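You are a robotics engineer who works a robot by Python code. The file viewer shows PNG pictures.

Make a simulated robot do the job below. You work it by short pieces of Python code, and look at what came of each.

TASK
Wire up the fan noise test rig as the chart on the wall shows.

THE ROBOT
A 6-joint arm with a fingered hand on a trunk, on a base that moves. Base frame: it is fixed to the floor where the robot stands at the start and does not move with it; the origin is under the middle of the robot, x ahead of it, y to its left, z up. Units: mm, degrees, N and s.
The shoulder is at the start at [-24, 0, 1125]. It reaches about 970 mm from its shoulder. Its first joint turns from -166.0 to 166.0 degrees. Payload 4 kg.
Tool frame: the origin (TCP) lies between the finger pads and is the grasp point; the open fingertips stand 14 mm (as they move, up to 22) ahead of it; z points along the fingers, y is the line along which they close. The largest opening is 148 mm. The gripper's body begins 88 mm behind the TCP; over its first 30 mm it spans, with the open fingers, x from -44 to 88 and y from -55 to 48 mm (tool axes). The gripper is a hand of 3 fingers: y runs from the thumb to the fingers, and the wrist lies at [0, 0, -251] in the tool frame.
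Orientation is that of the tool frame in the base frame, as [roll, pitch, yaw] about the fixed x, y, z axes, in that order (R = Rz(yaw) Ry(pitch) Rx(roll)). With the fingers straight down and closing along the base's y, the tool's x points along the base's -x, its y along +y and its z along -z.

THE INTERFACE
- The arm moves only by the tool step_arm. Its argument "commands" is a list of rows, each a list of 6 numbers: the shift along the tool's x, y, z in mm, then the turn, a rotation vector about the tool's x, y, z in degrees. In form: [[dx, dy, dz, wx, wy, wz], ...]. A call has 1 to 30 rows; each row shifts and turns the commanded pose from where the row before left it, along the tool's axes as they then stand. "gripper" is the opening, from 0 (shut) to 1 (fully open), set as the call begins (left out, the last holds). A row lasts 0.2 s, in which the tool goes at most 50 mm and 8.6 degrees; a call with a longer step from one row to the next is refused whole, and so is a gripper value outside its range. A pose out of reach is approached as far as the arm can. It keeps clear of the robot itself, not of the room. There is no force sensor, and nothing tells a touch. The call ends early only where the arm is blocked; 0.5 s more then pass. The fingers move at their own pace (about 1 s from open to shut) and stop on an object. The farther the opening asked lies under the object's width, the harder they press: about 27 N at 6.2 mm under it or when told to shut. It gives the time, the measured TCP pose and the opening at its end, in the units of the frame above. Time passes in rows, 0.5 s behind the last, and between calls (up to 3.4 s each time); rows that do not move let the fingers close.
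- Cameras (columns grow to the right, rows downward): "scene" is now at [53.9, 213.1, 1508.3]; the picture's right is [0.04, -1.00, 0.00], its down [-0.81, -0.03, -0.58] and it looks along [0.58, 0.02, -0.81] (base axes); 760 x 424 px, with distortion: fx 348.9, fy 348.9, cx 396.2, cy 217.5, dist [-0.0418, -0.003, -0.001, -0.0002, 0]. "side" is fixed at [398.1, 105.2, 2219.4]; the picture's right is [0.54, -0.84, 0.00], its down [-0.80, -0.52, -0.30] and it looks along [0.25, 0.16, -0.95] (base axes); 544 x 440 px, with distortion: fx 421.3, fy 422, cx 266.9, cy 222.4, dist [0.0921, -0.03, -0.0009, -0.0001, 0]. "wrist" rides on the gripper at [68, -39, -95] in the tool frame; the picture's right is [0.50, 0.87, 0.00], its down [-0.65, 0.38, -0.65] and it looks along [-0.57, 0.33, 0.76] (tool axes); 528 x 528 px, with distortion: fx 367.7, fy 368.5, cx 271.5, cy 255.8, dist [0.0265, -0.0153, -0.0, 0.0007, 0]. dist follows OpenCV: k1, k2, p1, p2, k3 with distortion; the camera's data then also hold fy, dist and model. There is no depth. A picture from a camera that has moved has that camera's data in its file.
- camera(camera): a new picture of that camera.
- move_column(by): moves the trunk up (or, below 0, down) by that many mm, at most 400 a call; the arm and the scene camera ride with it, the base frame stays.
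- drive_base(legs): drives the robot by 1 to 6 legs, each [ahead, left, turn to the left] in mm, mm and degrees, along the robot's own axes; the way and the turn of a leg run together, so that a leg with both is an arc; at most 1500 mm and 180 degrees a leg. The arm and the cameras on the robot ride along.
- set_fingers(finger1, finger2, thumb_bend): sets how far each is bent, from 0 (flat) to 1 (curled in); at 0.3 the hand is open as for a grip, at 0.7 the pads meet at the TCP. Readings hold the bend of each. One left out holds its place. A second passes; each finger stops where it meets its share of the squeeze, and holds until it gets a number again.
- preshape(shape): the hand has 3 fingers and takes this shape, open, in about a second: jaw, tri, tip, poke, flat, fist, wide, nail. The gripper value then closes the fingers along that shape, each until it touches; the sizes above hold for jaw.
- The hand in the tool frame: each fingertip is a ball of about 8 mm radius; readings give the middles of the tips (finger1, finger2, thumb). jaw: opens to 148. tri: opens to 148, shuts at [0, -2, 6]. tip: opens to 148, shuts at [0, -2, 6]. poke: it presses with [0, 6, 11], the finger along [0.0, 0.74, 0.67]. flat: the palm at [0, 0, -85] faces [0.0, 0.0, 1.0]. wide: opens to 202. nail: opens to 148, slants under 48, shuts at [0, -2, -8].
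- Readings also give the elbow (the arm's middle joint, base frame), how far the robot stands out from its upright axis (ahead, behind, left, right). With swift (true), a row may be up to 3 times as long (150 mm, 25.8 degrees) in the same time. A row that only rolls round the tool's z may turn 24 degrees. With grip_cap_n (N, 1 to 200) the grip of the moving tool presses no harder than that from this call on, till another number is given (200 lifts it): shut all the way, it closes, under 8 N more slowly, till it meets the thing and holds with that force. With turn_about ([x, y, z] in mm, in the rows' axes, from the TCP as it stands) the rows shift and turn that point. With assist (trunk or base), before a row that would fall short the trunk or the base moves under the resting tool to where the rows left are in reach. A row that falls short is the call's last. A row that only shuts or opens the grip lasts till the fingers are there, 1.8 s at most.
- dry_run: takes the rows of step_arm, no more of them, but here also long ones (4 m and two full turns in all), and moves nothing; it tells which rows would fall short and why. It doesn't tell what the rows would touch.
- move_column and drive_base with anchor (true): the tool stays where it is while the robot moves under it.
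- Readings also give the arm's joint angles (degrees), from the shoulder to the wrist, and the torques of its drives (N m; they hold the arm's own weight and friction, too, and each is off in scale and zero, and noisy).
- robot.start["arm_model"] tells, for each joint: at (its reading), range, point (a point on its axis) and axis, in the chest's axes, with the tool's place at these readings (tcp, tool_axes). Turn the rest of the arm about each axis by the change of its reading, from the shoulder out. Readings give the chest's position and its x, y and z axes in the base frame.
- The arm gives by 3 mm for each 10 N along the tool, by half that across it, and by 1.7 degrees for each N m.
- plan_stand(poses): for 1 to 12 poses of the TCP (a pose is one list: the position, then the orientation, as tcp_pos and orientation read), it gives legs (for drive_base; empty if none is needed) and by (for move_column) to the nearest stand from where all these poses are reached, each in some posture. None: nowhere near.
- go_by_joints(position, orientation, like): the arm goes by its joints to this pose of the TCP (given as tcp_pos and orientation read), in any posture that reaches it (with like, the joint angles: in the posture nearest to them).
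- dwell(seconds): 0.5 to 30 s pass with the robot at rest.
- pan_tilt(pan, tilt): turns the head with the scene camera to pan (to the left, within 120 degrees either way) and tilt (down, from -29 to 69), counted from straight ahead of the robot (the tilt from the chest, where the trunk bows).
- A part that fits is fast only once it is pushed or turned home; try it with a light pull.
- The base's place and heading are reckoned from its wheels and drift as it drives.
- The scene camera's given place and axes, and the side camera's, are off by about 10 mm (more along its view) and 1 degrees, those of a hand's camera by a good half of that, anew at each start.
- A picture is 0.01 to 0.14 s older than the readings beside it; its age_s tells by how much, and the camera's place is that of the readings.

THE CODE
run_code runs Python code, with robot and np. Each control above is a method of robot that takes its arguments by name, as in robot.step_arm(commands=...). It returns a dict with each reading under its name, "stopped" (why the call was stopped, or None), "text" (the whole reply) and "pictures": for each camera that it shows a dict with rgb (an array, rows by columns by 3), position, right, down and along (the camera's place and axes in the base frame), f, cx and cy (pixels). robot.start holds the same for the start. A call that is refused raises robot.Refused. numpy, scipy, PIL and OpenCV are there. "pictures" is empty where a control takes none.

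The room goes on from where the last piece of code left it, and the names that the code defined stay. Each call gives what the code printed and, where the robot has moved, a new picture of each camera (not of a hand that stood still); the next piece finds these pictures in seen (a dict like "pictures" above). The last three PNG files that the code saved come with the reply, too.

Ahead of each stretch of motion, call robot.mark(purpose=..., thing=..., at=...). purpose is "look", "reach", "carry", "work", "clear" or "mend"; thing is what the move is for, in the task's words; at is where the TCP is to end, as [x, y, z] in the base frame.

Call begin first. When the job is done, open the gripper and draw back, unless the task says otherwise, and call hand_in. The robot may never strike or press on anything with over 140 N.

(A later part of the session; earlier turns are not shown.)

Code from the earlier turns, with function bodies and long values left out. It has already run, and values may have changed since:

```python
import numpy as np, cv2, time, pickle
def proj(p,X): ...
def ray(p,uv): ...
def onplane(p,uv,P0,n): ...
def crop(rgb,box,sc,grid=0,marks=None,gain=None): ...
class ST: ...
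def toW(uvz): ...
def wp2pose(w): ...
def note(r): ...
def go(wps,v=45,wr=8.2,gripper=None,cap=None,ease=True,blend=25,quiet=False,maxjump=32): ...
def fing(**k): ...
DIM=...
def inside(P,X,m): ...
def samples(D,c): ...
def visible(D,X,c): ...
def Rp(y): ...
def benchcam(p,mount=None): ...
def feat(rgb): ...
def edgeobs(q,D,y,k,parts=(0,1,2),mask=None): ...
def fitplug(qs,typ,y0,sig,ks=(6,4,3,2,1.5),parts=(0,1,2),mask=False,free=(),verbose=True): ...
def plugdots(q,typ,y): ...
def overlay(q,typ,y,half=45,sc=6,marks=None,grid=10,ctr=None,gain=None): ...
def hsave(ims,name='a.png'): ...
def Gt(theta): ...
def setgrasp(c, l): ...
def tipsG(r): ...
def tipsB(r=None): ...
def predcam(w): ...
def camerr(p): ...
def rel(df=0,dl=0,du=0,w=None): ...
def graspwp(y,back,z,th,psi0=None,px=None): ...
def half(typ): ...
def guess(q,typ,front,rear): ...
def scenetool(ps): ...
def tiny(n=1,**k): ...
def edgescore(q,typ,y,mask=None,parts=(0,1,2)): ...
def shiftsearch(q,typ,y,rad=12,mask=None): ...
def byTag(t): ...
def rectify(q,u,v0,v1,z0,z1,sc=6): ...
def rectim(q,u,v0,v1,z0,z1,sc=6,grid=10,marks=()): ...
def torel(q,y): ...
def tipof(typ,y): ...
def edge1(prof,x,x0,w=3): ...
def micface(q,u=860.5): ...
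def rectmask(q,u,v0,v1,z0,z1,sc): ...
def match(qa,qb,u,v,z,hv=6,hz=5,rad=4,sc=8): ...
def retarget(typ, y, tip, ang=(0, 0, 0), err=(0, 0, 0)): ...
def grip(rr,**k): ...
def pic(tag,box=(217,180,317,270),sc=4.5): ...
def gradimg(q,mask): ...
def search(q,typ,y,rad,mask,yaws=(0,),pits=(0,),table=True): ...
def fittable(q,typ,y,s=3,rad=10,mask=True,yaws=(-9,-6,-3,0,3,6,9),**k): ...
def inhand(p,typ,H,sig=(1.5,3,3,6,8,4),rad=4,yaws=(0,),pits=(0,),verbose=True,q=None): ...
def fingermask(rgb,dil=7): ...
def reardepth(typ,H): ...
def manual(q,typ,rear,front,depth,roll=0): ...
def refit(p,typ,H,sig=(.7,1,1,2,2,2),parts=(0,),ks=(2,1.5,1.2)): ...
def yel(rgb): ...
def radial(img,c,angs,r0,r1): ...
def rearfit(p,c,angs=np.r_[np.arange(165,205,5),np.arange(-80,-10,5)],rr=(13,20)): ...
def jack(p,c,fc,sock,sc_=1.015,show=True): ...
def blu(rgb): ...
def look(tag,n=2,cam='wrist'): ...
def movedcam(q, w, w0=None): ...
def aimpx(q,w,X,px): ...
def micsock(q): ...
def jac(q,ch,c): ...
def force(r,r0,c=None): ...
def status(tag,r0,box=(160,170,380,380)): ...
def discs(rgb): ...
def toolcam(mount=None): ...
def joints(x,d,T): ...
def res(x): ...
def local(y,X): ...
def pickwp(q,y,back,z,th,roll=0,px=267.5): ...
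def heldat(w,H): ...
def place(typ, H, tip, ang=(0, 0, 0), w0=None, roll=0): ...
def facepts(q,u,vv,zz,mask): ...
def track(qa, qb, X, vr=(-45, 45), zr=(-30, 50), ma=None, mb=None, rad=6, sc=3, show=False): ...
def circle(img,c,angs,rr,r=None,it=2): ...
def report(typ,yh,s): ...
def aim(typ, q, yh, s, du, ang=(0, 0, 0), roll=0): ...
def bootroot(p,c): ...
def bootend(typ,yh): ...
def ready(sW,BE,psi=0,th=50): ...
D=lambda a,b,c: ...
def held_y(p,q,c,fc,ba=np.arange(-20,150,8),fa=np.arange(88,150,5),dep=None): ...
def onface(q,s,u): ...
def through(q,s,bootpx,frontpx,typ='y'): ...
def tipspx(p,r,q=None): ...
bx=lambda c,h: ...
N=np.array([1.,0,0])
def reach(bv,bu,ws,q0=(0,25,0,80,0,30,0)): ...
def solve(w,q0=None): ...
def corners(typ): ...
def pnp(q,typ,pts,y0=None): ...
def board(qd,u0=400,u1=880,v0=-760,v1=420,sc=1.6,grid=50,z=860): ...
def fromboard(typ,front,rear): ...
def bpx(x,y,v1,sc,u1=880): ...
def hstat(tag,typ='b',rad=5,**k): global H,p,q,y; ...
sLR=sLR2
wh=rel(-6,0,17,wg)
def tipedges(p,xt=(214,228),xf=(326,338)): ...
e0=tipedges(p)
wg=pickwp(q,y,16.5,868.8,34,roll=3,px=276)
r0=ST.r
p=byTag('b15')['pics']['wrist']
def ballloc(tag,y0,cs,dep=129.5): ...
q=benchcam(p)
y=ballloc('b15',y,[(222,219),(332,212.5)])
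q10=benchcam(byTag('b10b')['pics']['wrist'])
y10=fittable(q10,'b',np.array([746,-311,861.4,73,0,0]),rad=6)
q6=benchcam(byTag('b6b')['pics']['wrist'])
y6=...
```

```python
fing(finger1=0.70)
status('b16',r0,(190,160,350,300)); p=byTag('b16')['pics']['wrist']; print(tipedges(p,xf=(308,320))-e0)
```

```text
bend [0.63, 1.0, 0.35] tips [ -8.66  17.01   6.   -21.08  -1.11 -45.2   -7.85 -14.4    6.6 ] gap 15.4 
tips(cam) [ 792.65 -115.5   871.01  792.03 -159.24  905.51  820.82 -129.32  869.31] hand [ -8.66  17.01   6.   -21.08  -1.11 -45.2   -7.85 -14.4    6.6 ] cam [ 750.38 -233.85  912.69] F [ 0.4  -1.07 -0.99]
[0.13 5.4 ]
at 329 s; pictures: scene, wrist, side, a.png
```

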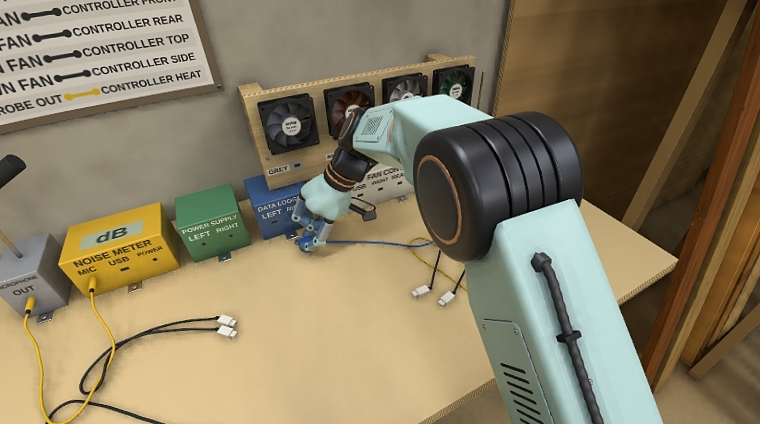

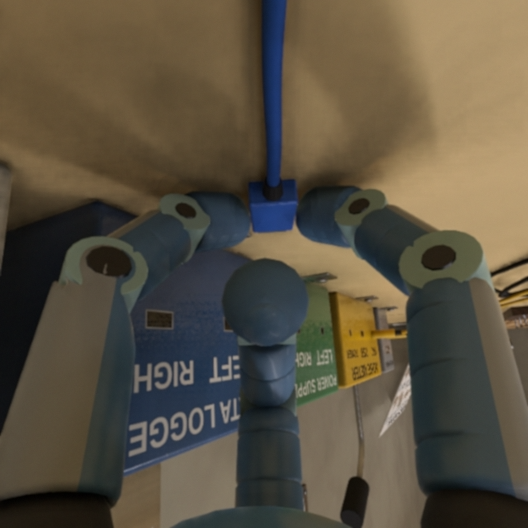

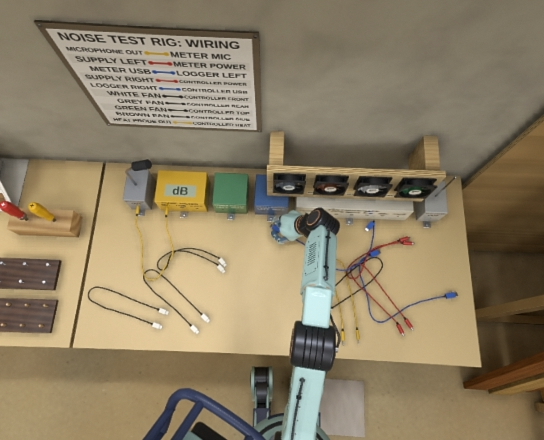

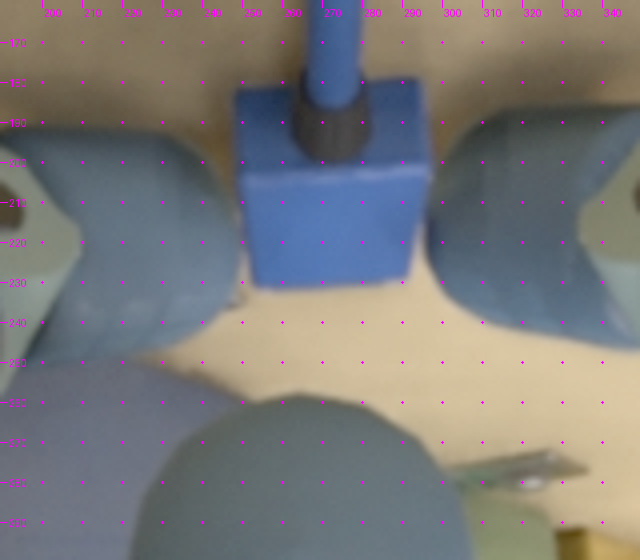

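```python
r=robot.dwell(seconds=1.0); note(r); print(r['time'],r['bend'])
status('b17',r0,(190,160,350,300)); p=byTag('b17')['pics']['wrist']; print(tipedges(p,xf=(308,320))-e0)
```

```text
329.6 [0.64, 1.0, 0.35]
tips(cam) [ 793.41 -116.26  869.85  791.93 -159.41  905.81  820.72 -129.49  869.61] hand [ -9.53  15.89   7.1  -21.08  -1.11 -45.2   -7.85 -14.4    6.6 ] cam [ 750.28 -234.02  912.99] F [-0.13 -1.27 -0.34]
[0.17 5.29]
at 330 s; pictures: scene, wrist, side, a.png
```

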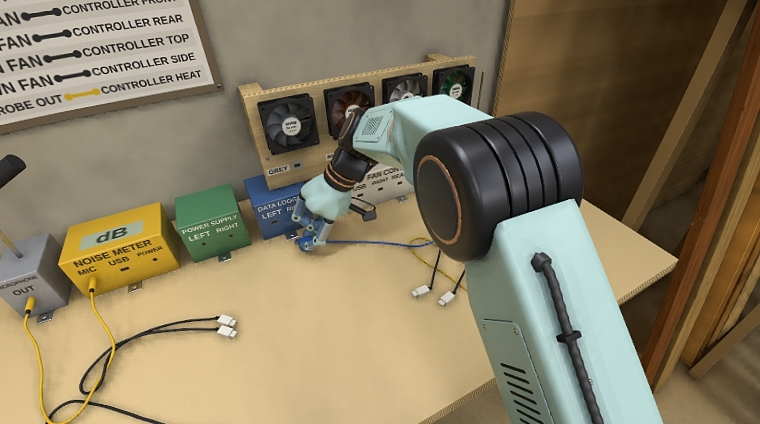

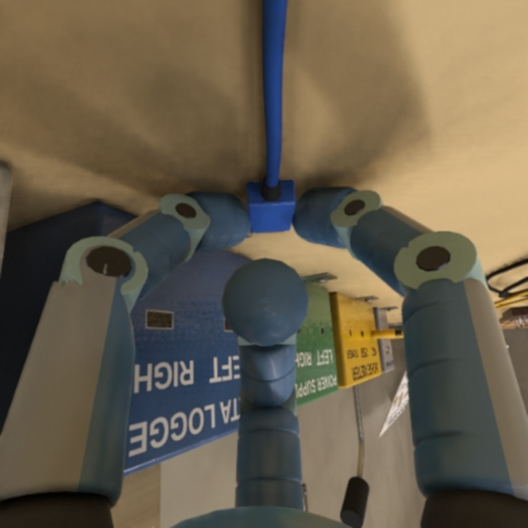

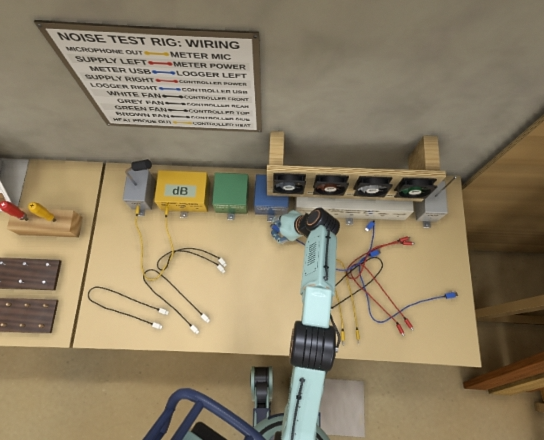

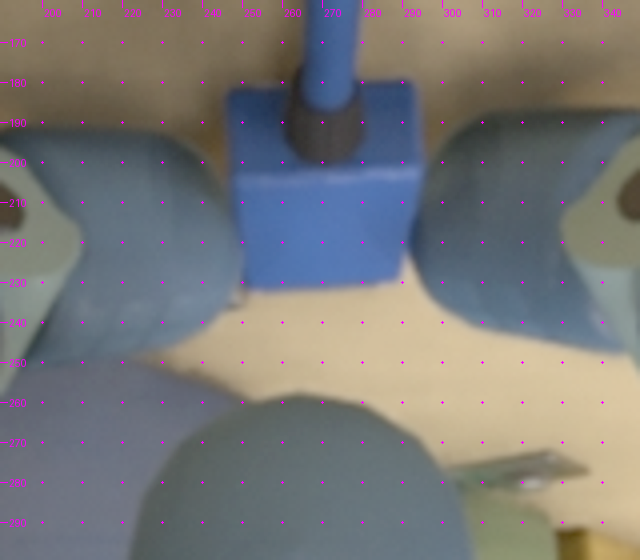

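```python
p=byTag('b17')['pics']['wrist']; q=benchcam(p); y=fittable(q,'b',y,rad=8); H=torel(q,y)
robot.mark(purpose='carry',thing='blue plug to LOGGER RIGHT',at=toW([812,-130,904]).tolist())
go([rel(0,0,12)],v=6)
hstat('b18')
```

```text
fit b [ 811.09 -108.64  861.49   65.66   -0.18    1.03] +- [0.5  0.83 0.33 0.69 0.37 1.34] n [78] med 0.28 
t 330.8 4 rows; at [ 808.5  -127.74  880.8    62.05   34.      3.  ] err [-1.55  5.08  0.19  0.22  0.08  0.15] q [5.3, 29.2, 0.0, 71.2, 38.7, 62.2, -144.9]
fit b [ 812.11 -109.3   871.86   65.35    3.15   -6.63] +- [0.84 1.26 0.52 1.18 0.56 1.38] n [84] med 0.31 
in-hand yaw 3.3 hand [-11.6   14.32   8.9   -8.56 -15.03   4.7 ] camerr [-1.05  5.33  0.32]
at 331 s; pictures: scene, wrist, side, a.png
```

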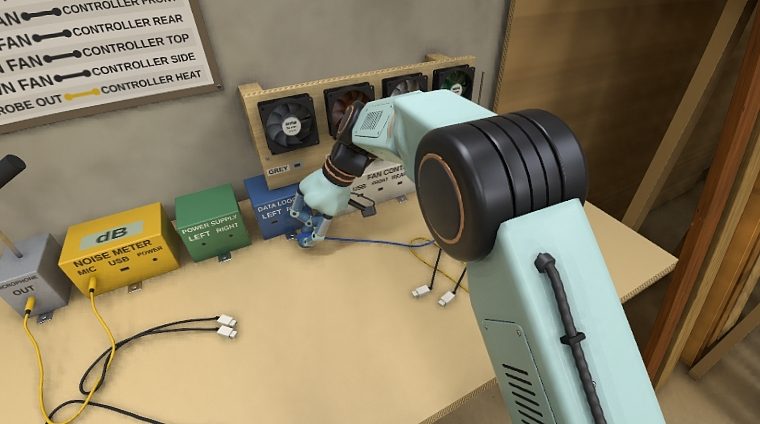

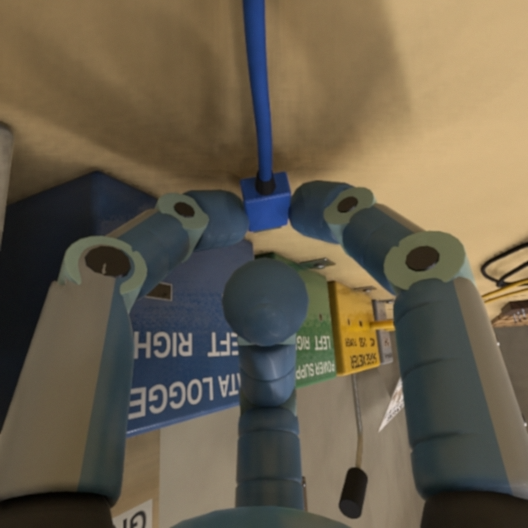

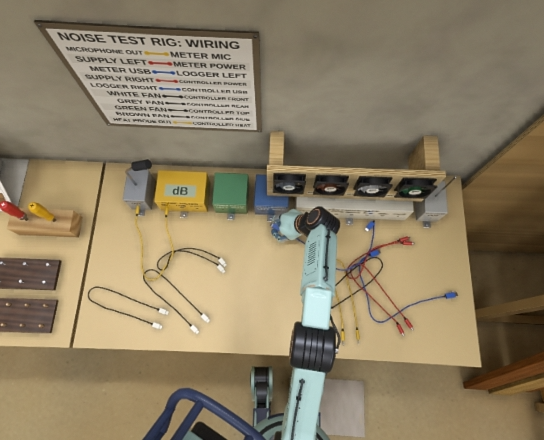

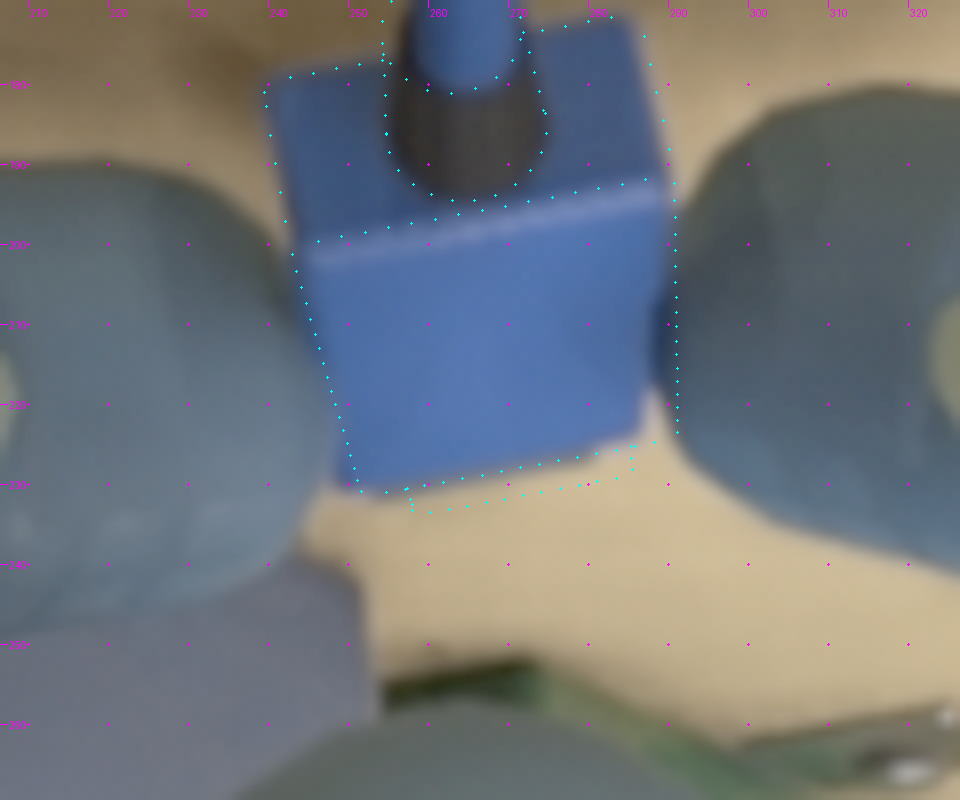

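```python
pa=p
r=robot.dwell(seconds=1.0); note(r); print(r['time'],r['bend'],tipsG(r).ravel())
p,_=look('b19',3)
hsave([crop(x['rgb'],(210,165,330,250),8,10,None,0.6) for x in (pa,p)])
```

```text
331.8 [0.63, 1.0, 0.35] [-10.72  14.04   8.8  -21.08  -1.11 -45.2   -8.56 -15.03   4.7 ]
at 332 s; pictures: scene, wrist, side, a.png
```

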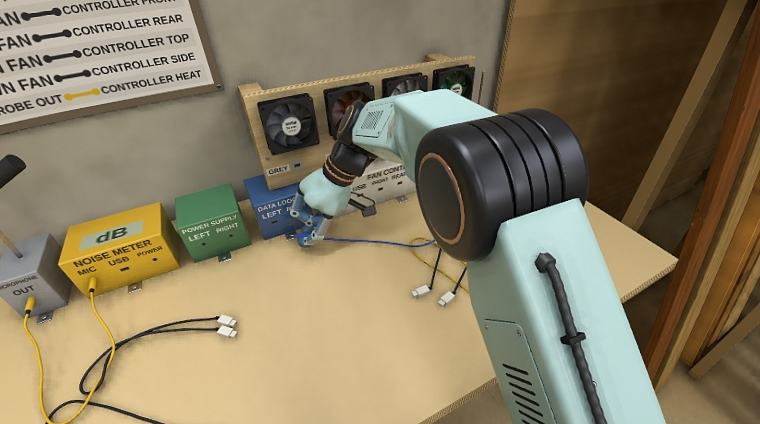

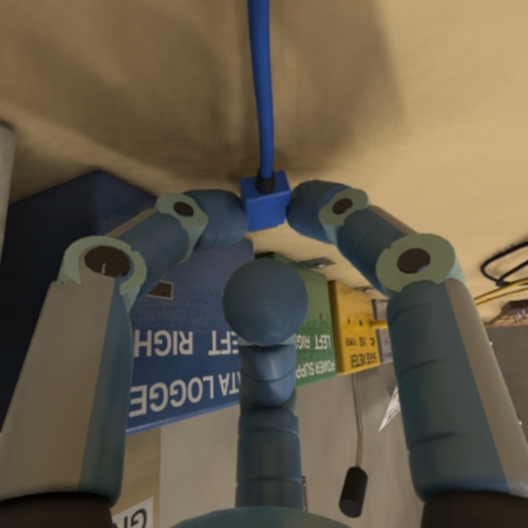

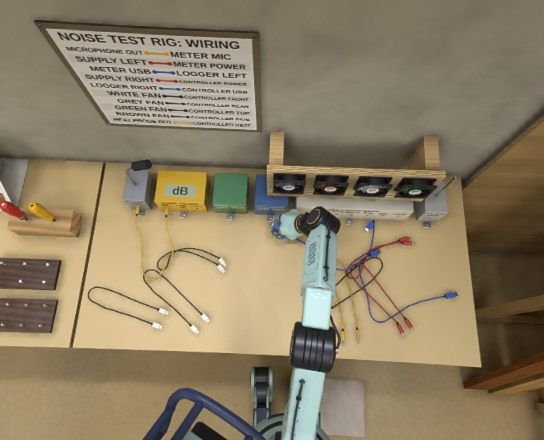

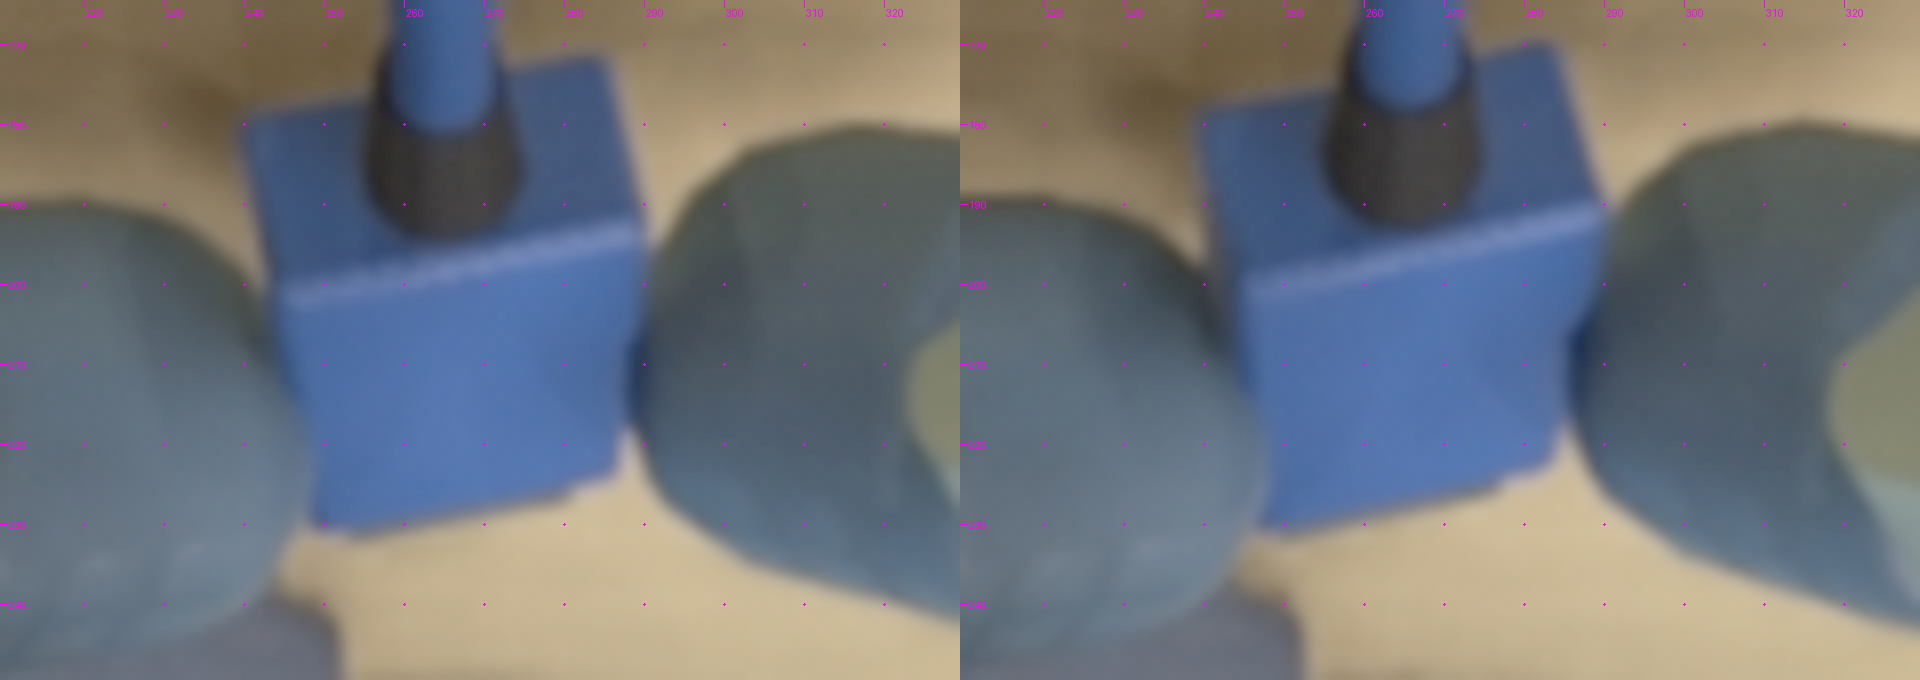

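```python
pa=p
fing(finger1=0.66)
p,_=look('b20',3)
hsave([crop(x['rgb'],(210,165,330,250),8,10,None,0.6) for x in (pa,p)])
```

```text
bend [0.65, 1.0, 0.35] tips [ -8.54  14.4    6.8  -21.08  -1.11 -45.2   -8.56 -15.03   4.7 ] gap 13.5
at 333 s; pictures: scene, wrist, side, a.png
```

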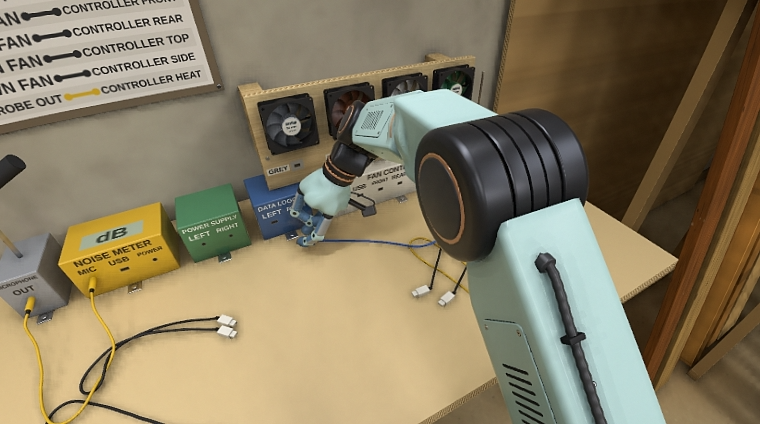

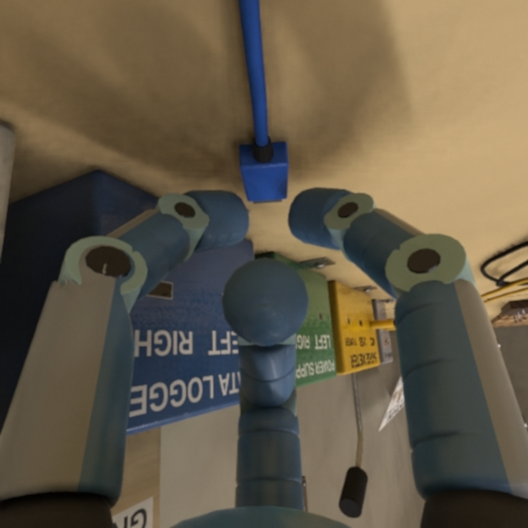

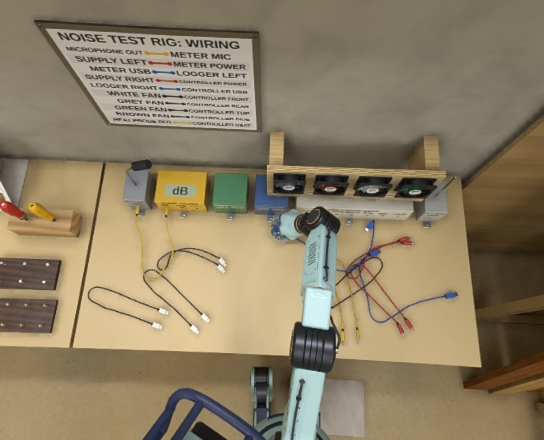

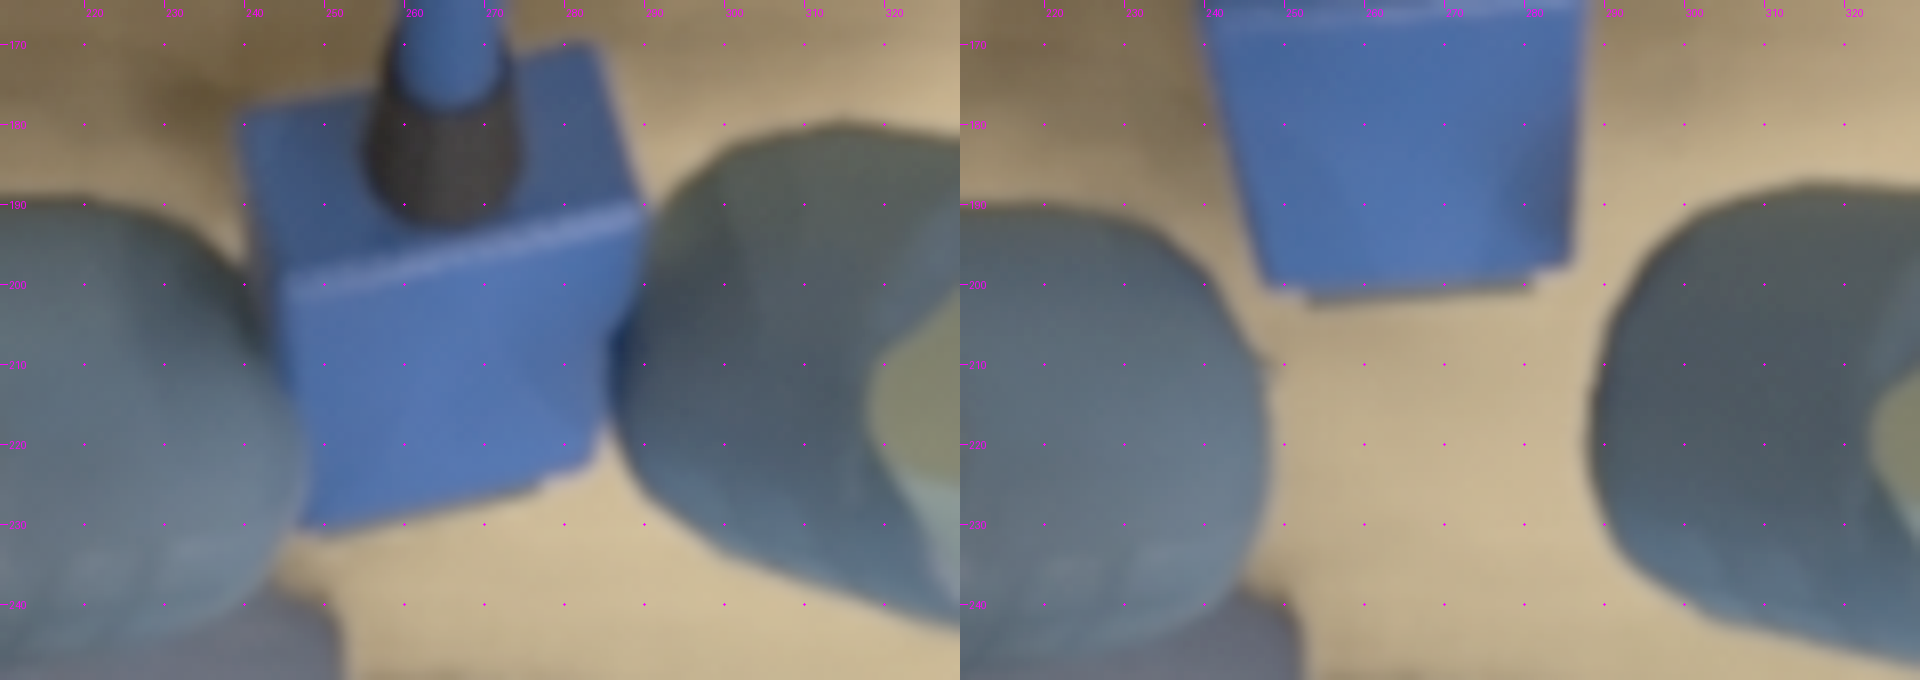

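```python
q=benchcam(p); y0=guess(q,'b',(266,188),(263,150)); y=fittable(q,'b',y0,rad=12)
wg=pickwp(q,y,16.5,866.5,34,roll=2,px=269); print(wg)
robot.mark(purpose='mend',thing='blue cable: first plug, picked again',at=wp2pose(wg)[0].tolist())
r0=ST.r
go([rel(0,0,9,wg),wg],v=[8,4],blend=6)
status('b21',r0,(190,160,350,300)); pa=byTag('b21')['pics']['wrist']
robot.mark(purpose='carry',thing='blue plug to LOGGER RIGHT',at=toW([812,-130,904]).tolist())
go([rel(0,0,13)],v=6)
p,_=look('b22',3); print(tipsG(ST.r).ravel())
hsave([crop(x['rgb'],(210,165,330,250),8,10,None,0.6) for x in (pa,p)])
```

```text
fit b [ 811.08 -112.83  861.37   63.94    1.8     0.16] +- [0.39 0.66 0.3  0.52 0.57 0.83] n [122] med 0.31 
[ 806.93 -131.99  866.5    63.94   34.      2.  ]
t 334.6 5 rows; at [ 806.93 -131.99  866.5    63.94   34.      2.  ] err [-0.04  4.33  2.5   0.32 -0.08  0.07] q [5.8, 30.0, 0.0, 71.9, 39.2, 61.6, -148.5]
tips(cam) [ 793.23 -121.12  869.09  791.54 -164.33  904.43  819.06 -133.9   868.48] hand [ -8.37  15.11   6.7  -21.08  -1.11 -45.2   -8.26 -13.71   6.3 ] cam [ 752.28 -240.22  911.57] F [ 0.4   0.32 -5.67]
t 335.7 4 rows; at [ 806.93 -131.99  879.5    63.94   34.      2.  ] err [-1.15  3.48  1.4   0.02 -0.08  0.07] q [5.8, 29.4, 0.0, 71.1, 38.8, 62.7, -147.4]
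[ -9.72  11.96   6.   -21.08  -1.11 -45.2  -10.11 -16.91   7.1 ]
at 336 s; pictures: scene, wrist, side, a.png
```

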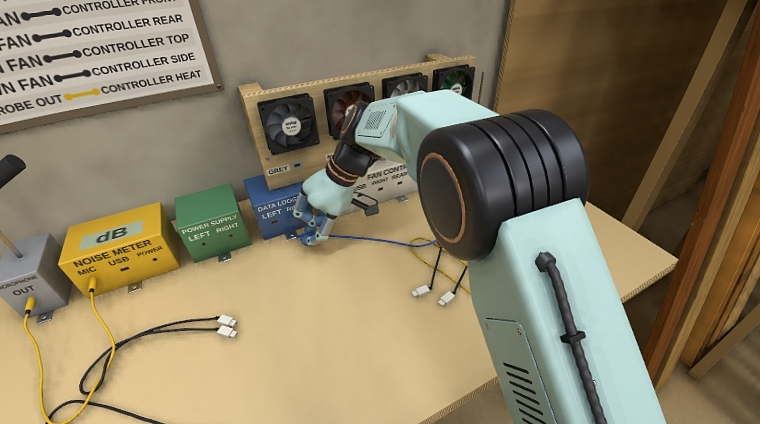

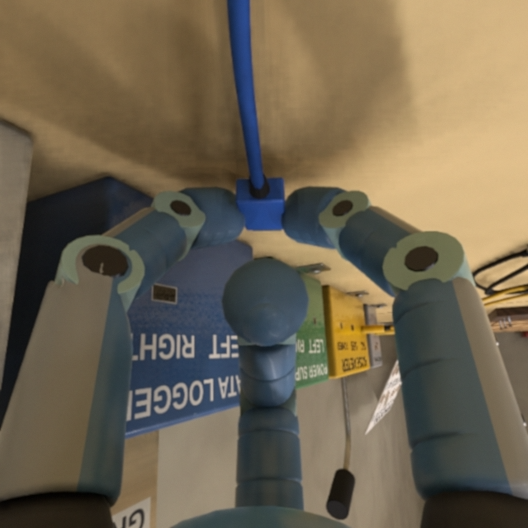

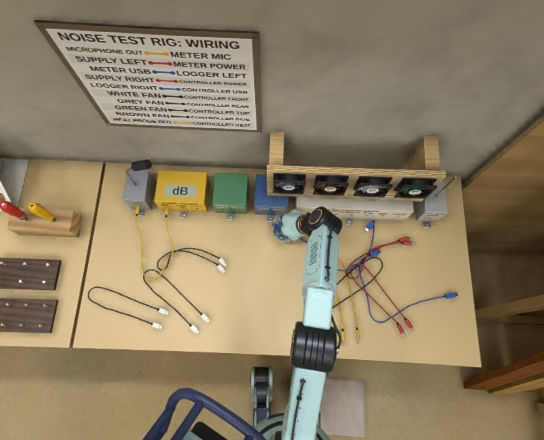

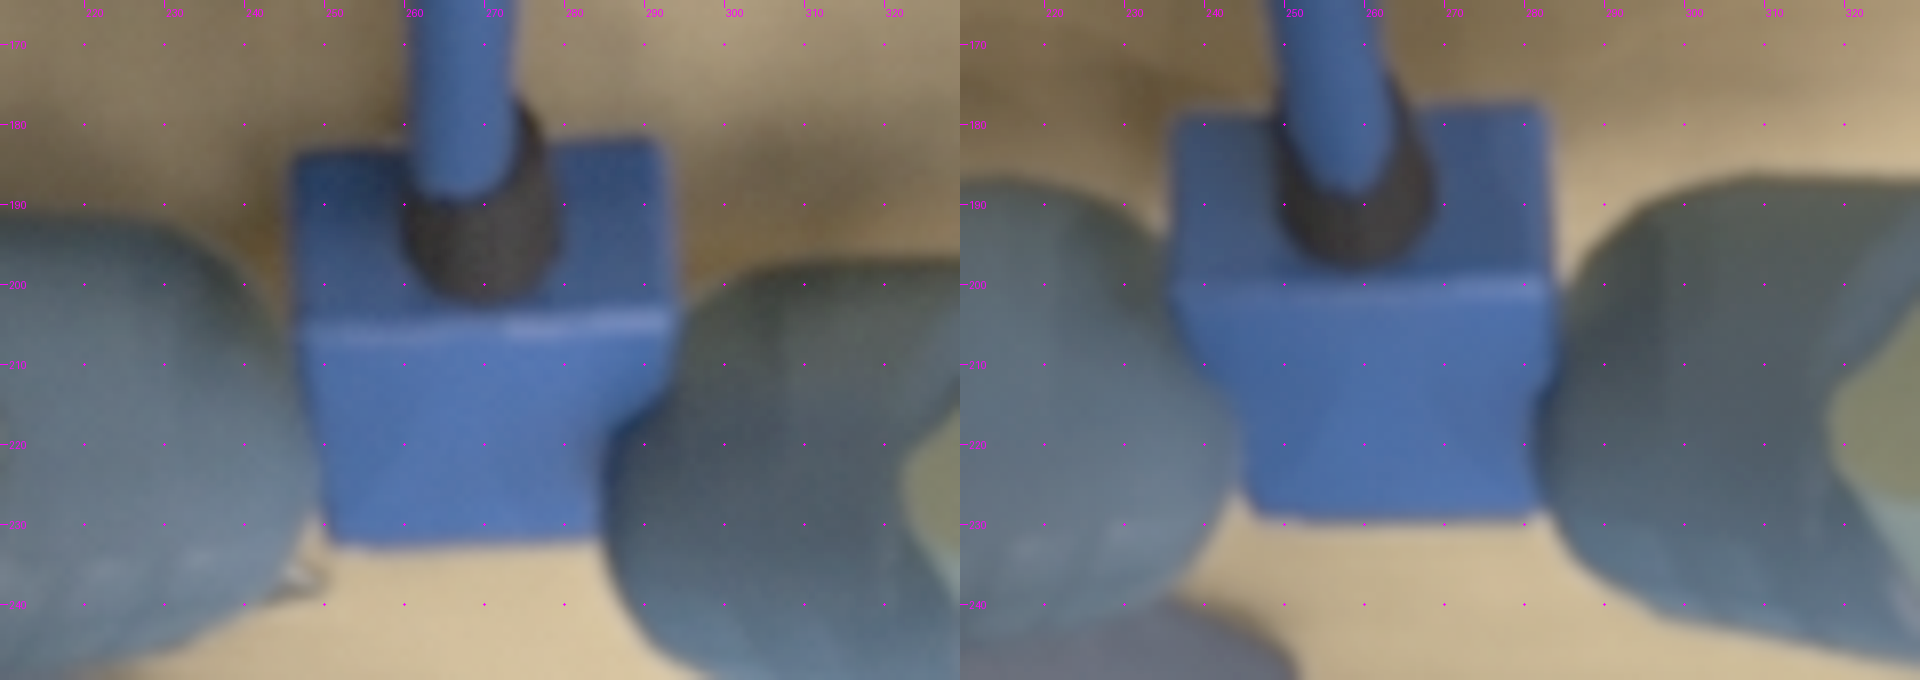

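```python
q=benchcam(p)
y=pnp(q,'b',{'Rtl':(235.5,200.5),'Rtr':(283.7,199),'Rbl':(235.6,178.7),'Rbr':(282.8,177),'Ftl':(246,229.6)},np.r_[y[:3]+[0,0,11],y[3],0,0]); H=torel(q,y)
q,y,H=inhand(p,'b',H,rad=0); pa=p
go([[803,-132,882,-2,34,2]],v=20,wr=6.5)
hstat('b23'); 
hsave([crop(x['rgb'],(210,165,330,250),8,10,None,0.6) for x in (pa,p)],'b.png')
```

```text
pnp [ 812.77 -113.69  869.62   67.44    1.18    1.83] rms 0.32
fit b [ 812.64 -114.44  869.33   67.1    -0.19    1.29] +- [0.65 1.4  0.57 0.83 0.46 1.21] n [81] med 0.20 
t 338.6 12 rows; at [ 803. -132.  882.   -2.   34.    2.] err [-0.78  2.62  0.5   0.11 -0.14 -0.  ] q [-7.6, 15.9, 0.0, 94.6, -10.3, 23.5, -43.8]
fit b [ 818.32 -129.08  868.85    3.43   -6.73    2.01] +- [2.15 0.45 1.05 0.98 1.39 1.49] n [90] med 0.22 
in-hand yaw 5.4 hand [ -9.72  11.96   6.   -10.11 -16.91   7.1 ] camerr [0.86 3.57 0.88]
at 339 s; pictures: scene, wrist, side, a.png, b.png
```

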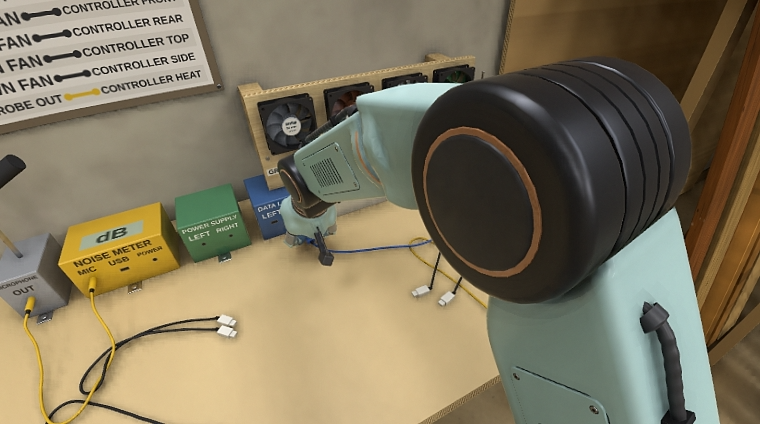

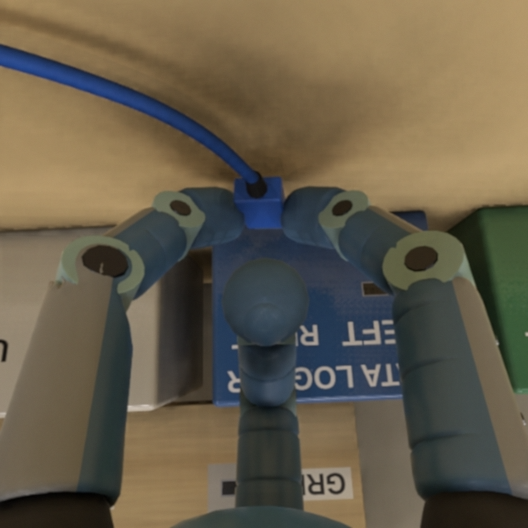

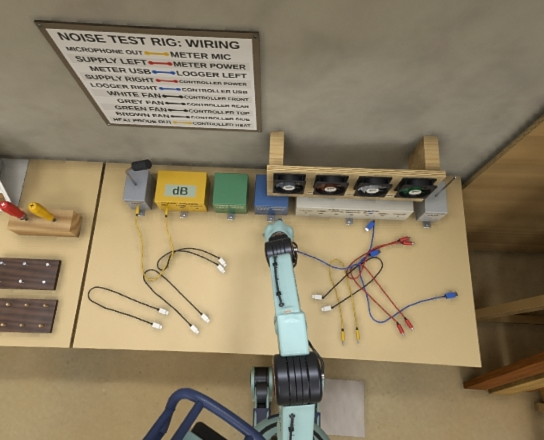

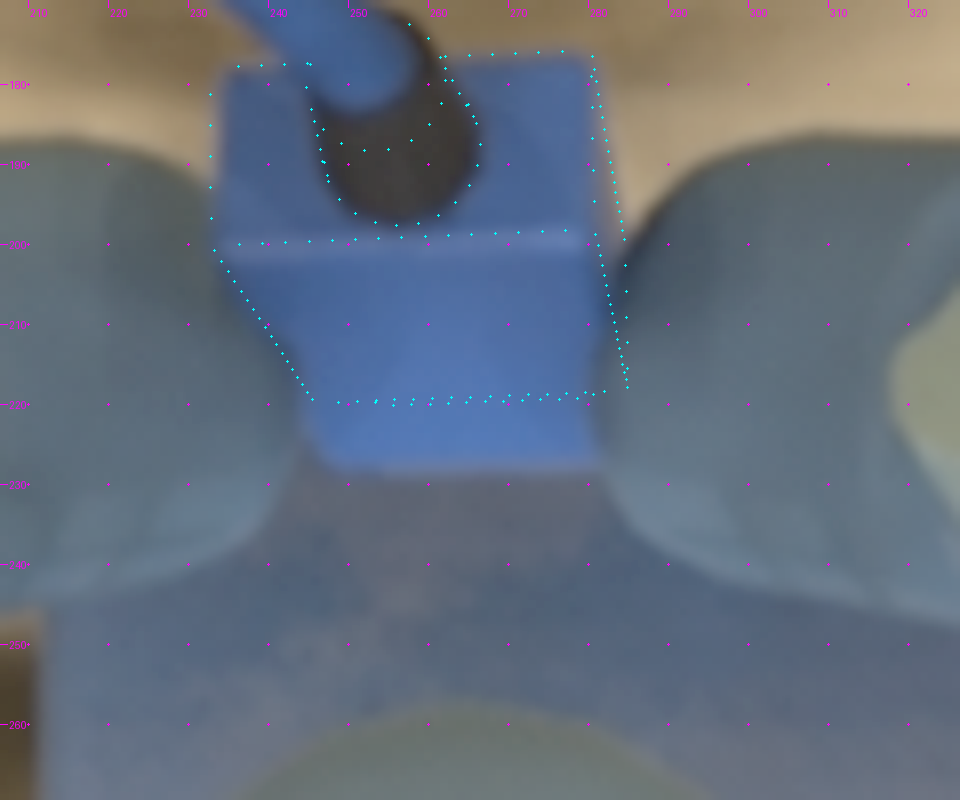

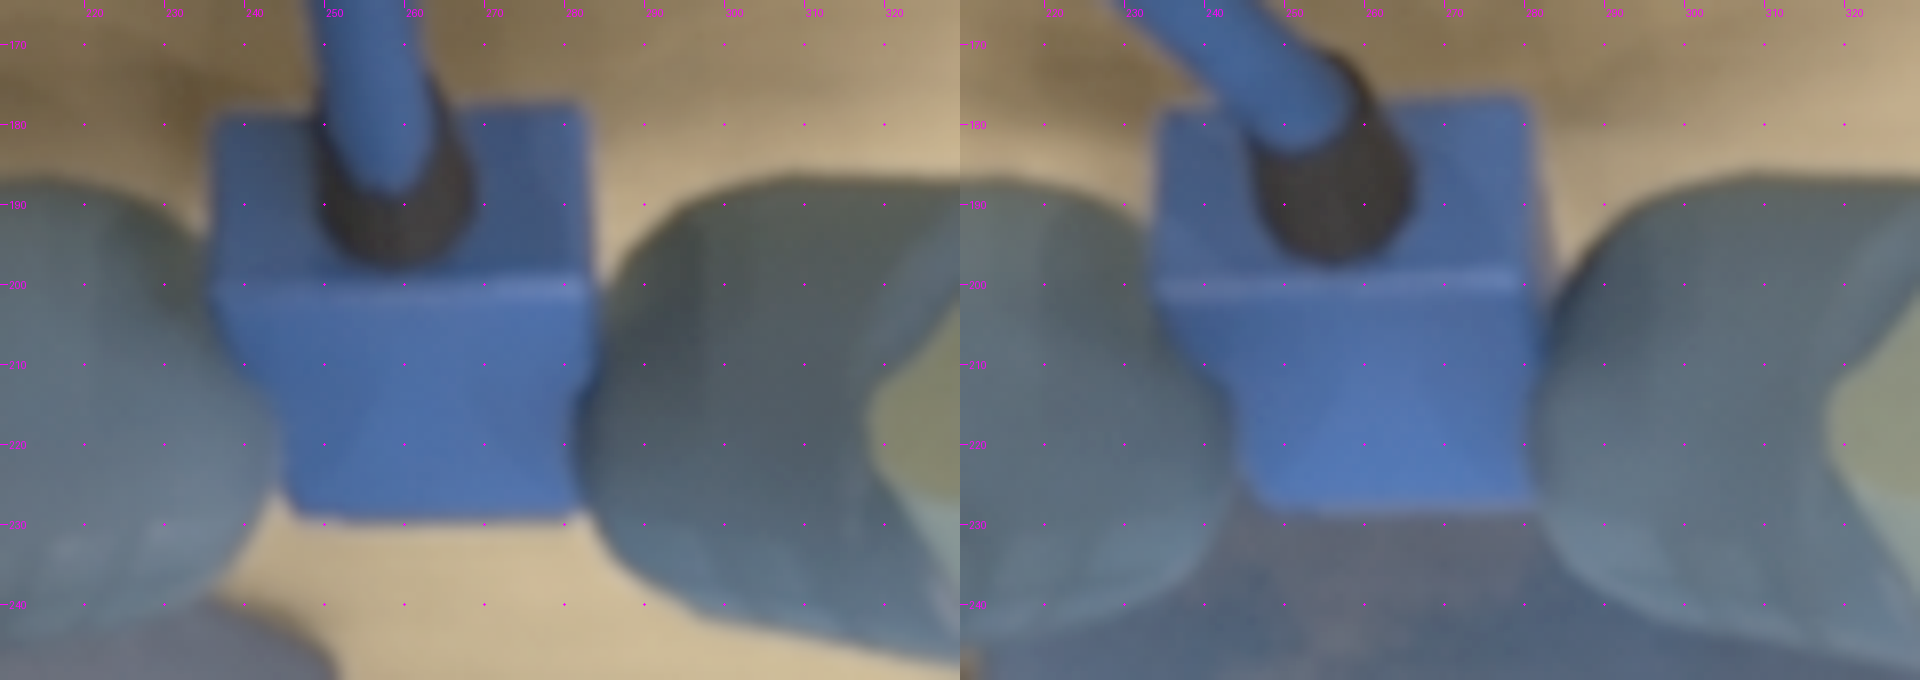

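```python
y=pnp(q,'b',{'Rtl':(233,200),'Rtr':(281,198.3),'Rbl':(233.8,177.8),'Rbr':(280.5,176),'Ftl':(246.3,228.3),'Ftr':(283,227.7)},y); 
y=fitplug(q,'b',y,[1,1,1,1,.5,1],mask=False,ks=(1.2,1.2),parts=(0,)); H=torel(q,y)
wa=aim('b',q,y,sLR,-7,(-0.6,0,0)); print(wa)
go([rel(-6,0,-3,wa),wa],v=9,blend=10)
p,_=look('b24',3); q,y,H=inhand(p,'b',H,sig=(1,1,1,2,2,2),rad=0); print(proj(q,sLR),camerr(p))
hsave([overlay(q,'b',y,(45,45),10,gain=.6,ctr=(262,215)),crop(p['rgb'],(217,170,307,260),10,10,None,0.6)])
```

```text
pnp [ 819.72 -129.51  872.22    2.41    1.37    2.4 ] rms 0.69
fit b [ 819.39 -129.41  872.36    2.43    1.54    2.61] +- [0.91 0.35 0.36 0.81 0.43 0.85] n [66] med 0.20 
[ 825.01 -129.66  905.72   -4.92   32.54   -0.91]
t 340.1 6 rows; at [ 825.01 -129.66  905.72   -4.92   32.54   -0.91] err [-0.98  3.22  1.45  0.06 -0.02  0.29] q [-9.5, 18.5, 0.0, 85.2, -16.9, 33.2, -36.5]
fit b [ 839.2  -130.11  898.02    0.46    1.08   -0.16] +- [0.96 0.93 0.41 1.88 0.53 1.59] n [40] med 0.22 
[[271.22 229.55]] [-1.    1.86  2.65]
at 340 s; pictures: scene, wrist, side, a.png
```

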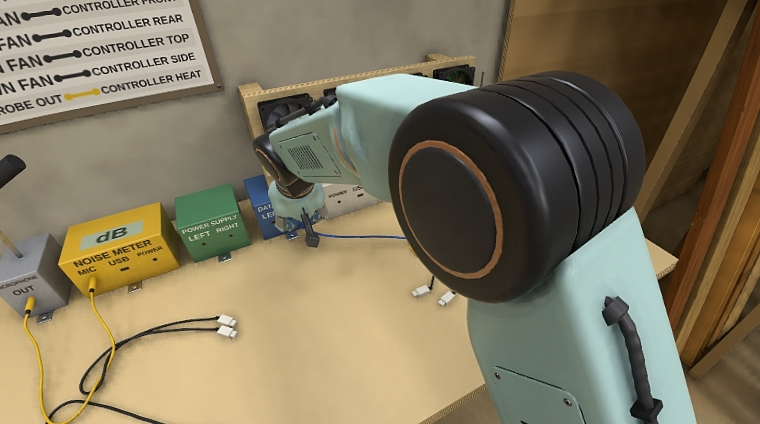

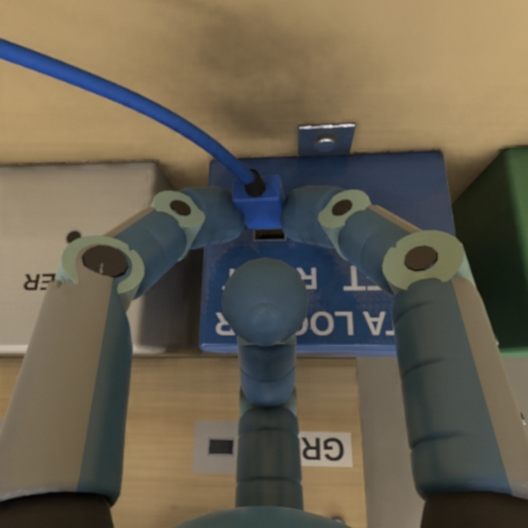

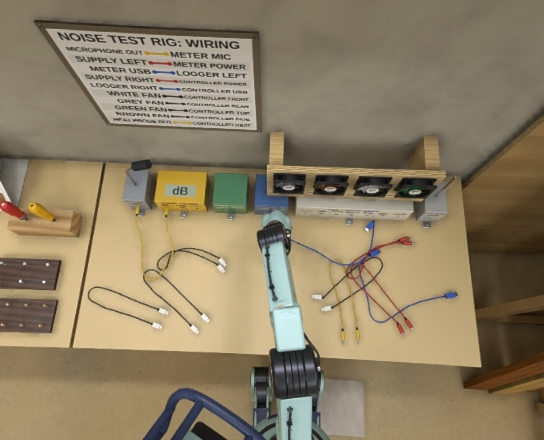

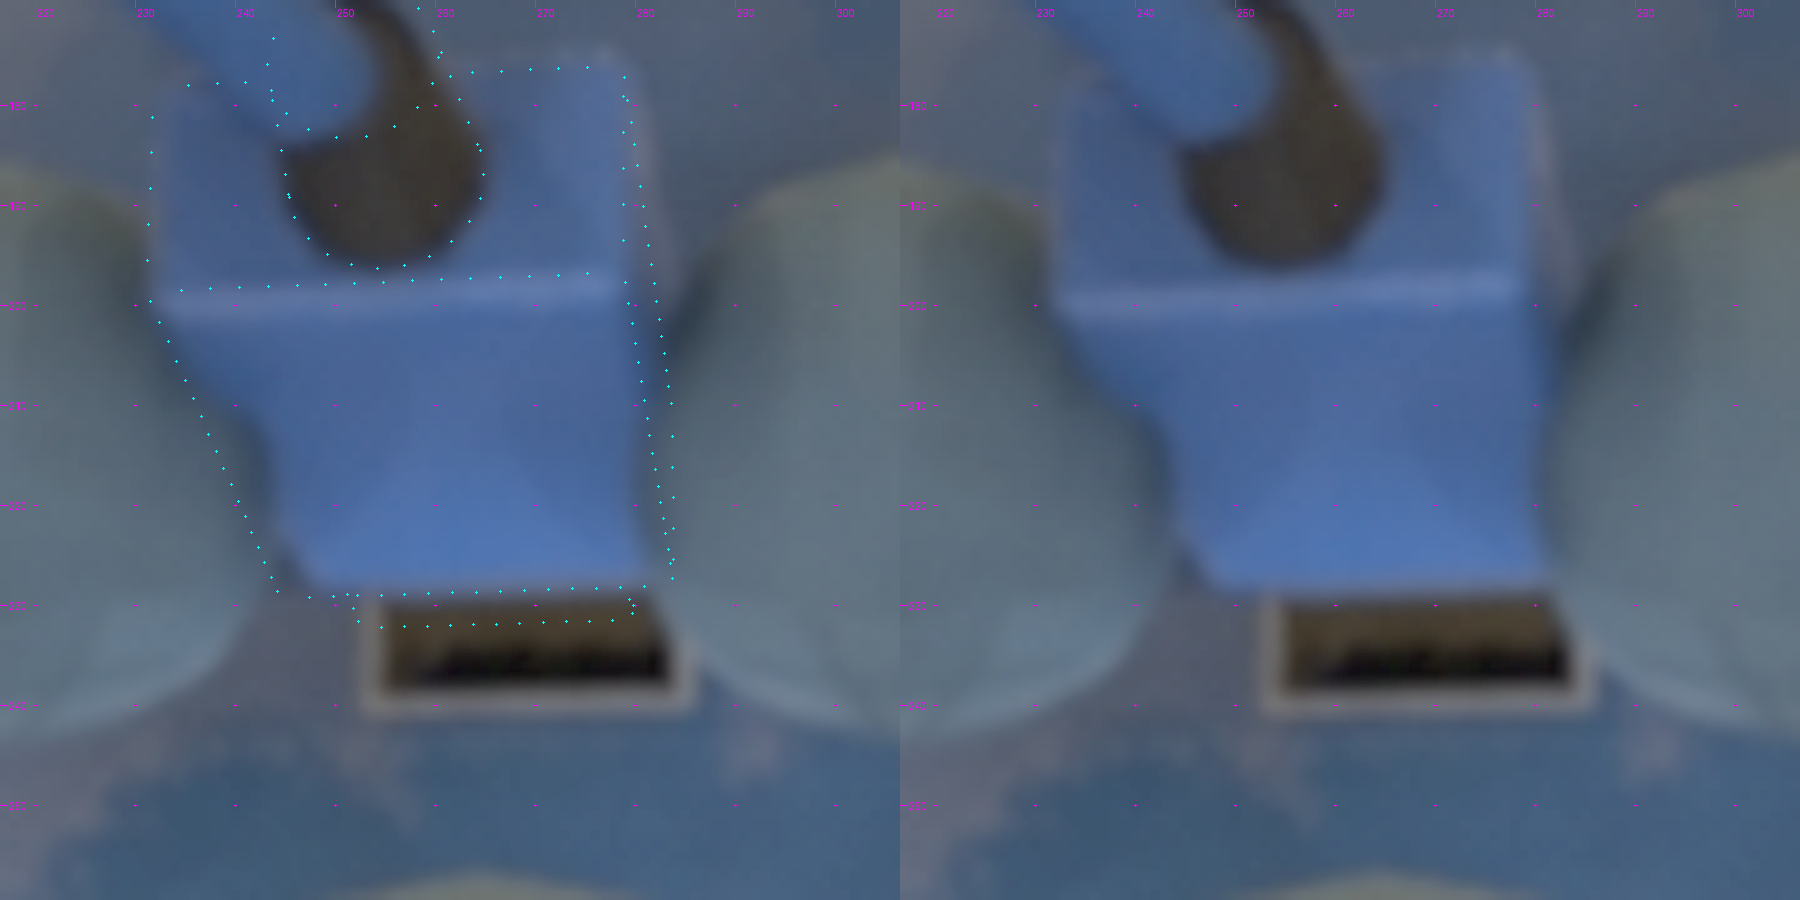

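```python
s=onplane(q,[(269,232.2)],sLR,N)[0]; yc=y.copy(); yc[4]-=1.2; print('socket',s,'tip-socket',tipof('b',yc)-s)
d=s-tipof('b',yc); r0=ST.r; w0=ST.w.copy()
w1=w0+[d[0]-4,d[1],d[2],0,0,0]; w2=w0+[d[0]+4,d[1],d[2],0,0,0]
robot.mark(purpose='work',thing='blue plug: into LOGGER RIGHT',at=wp2pose(w2)[0].tolist())
go([w1,w2],v=[4,3],blend=0)
pa=p; p,_=look('b25',3); print('F',force(ST.r,r0)[0],tipsG(ST.r)[[0,2]].ravel())
q,y,H=inhand(p,'b',H,sig=(1.5,1,1,2,3,2),rad=0); print(proj(q,s),camerr(p))
hsave([crop(x['rgb'],(217,170,307,260),10,10,None,0.6) for x in (pa,p)])
```

```text
socket [ 855.8  -129.66  897.26] tip-socket [-8.9  -0.38  0.75]
t 341.5 6 rows; at [ 837.9  -129.28  904.98   -4.92   32.54   -0.91] err [-2.02  3.8   1.4   0.06 -0.02  0.29] q [-9.5, 20.3, 0.0, 82.3, -16.4, 34.2, -37.0]
F [-1.12 -0.15  1.4 ] [ -8.75   9.44   4.4   -8.09 -15.42   5.7 ]
fit b [ 853.42 -127.36  896.89    0.32    1.     -0.08] +- [1.72 1.   0.74 1.99 3.01 1.96] n [3] med 0.19 
[[259.31 225.15]] [0.01 4.48 1.49]
at 342 s; pictures: scene, wrist, side, a.png
```

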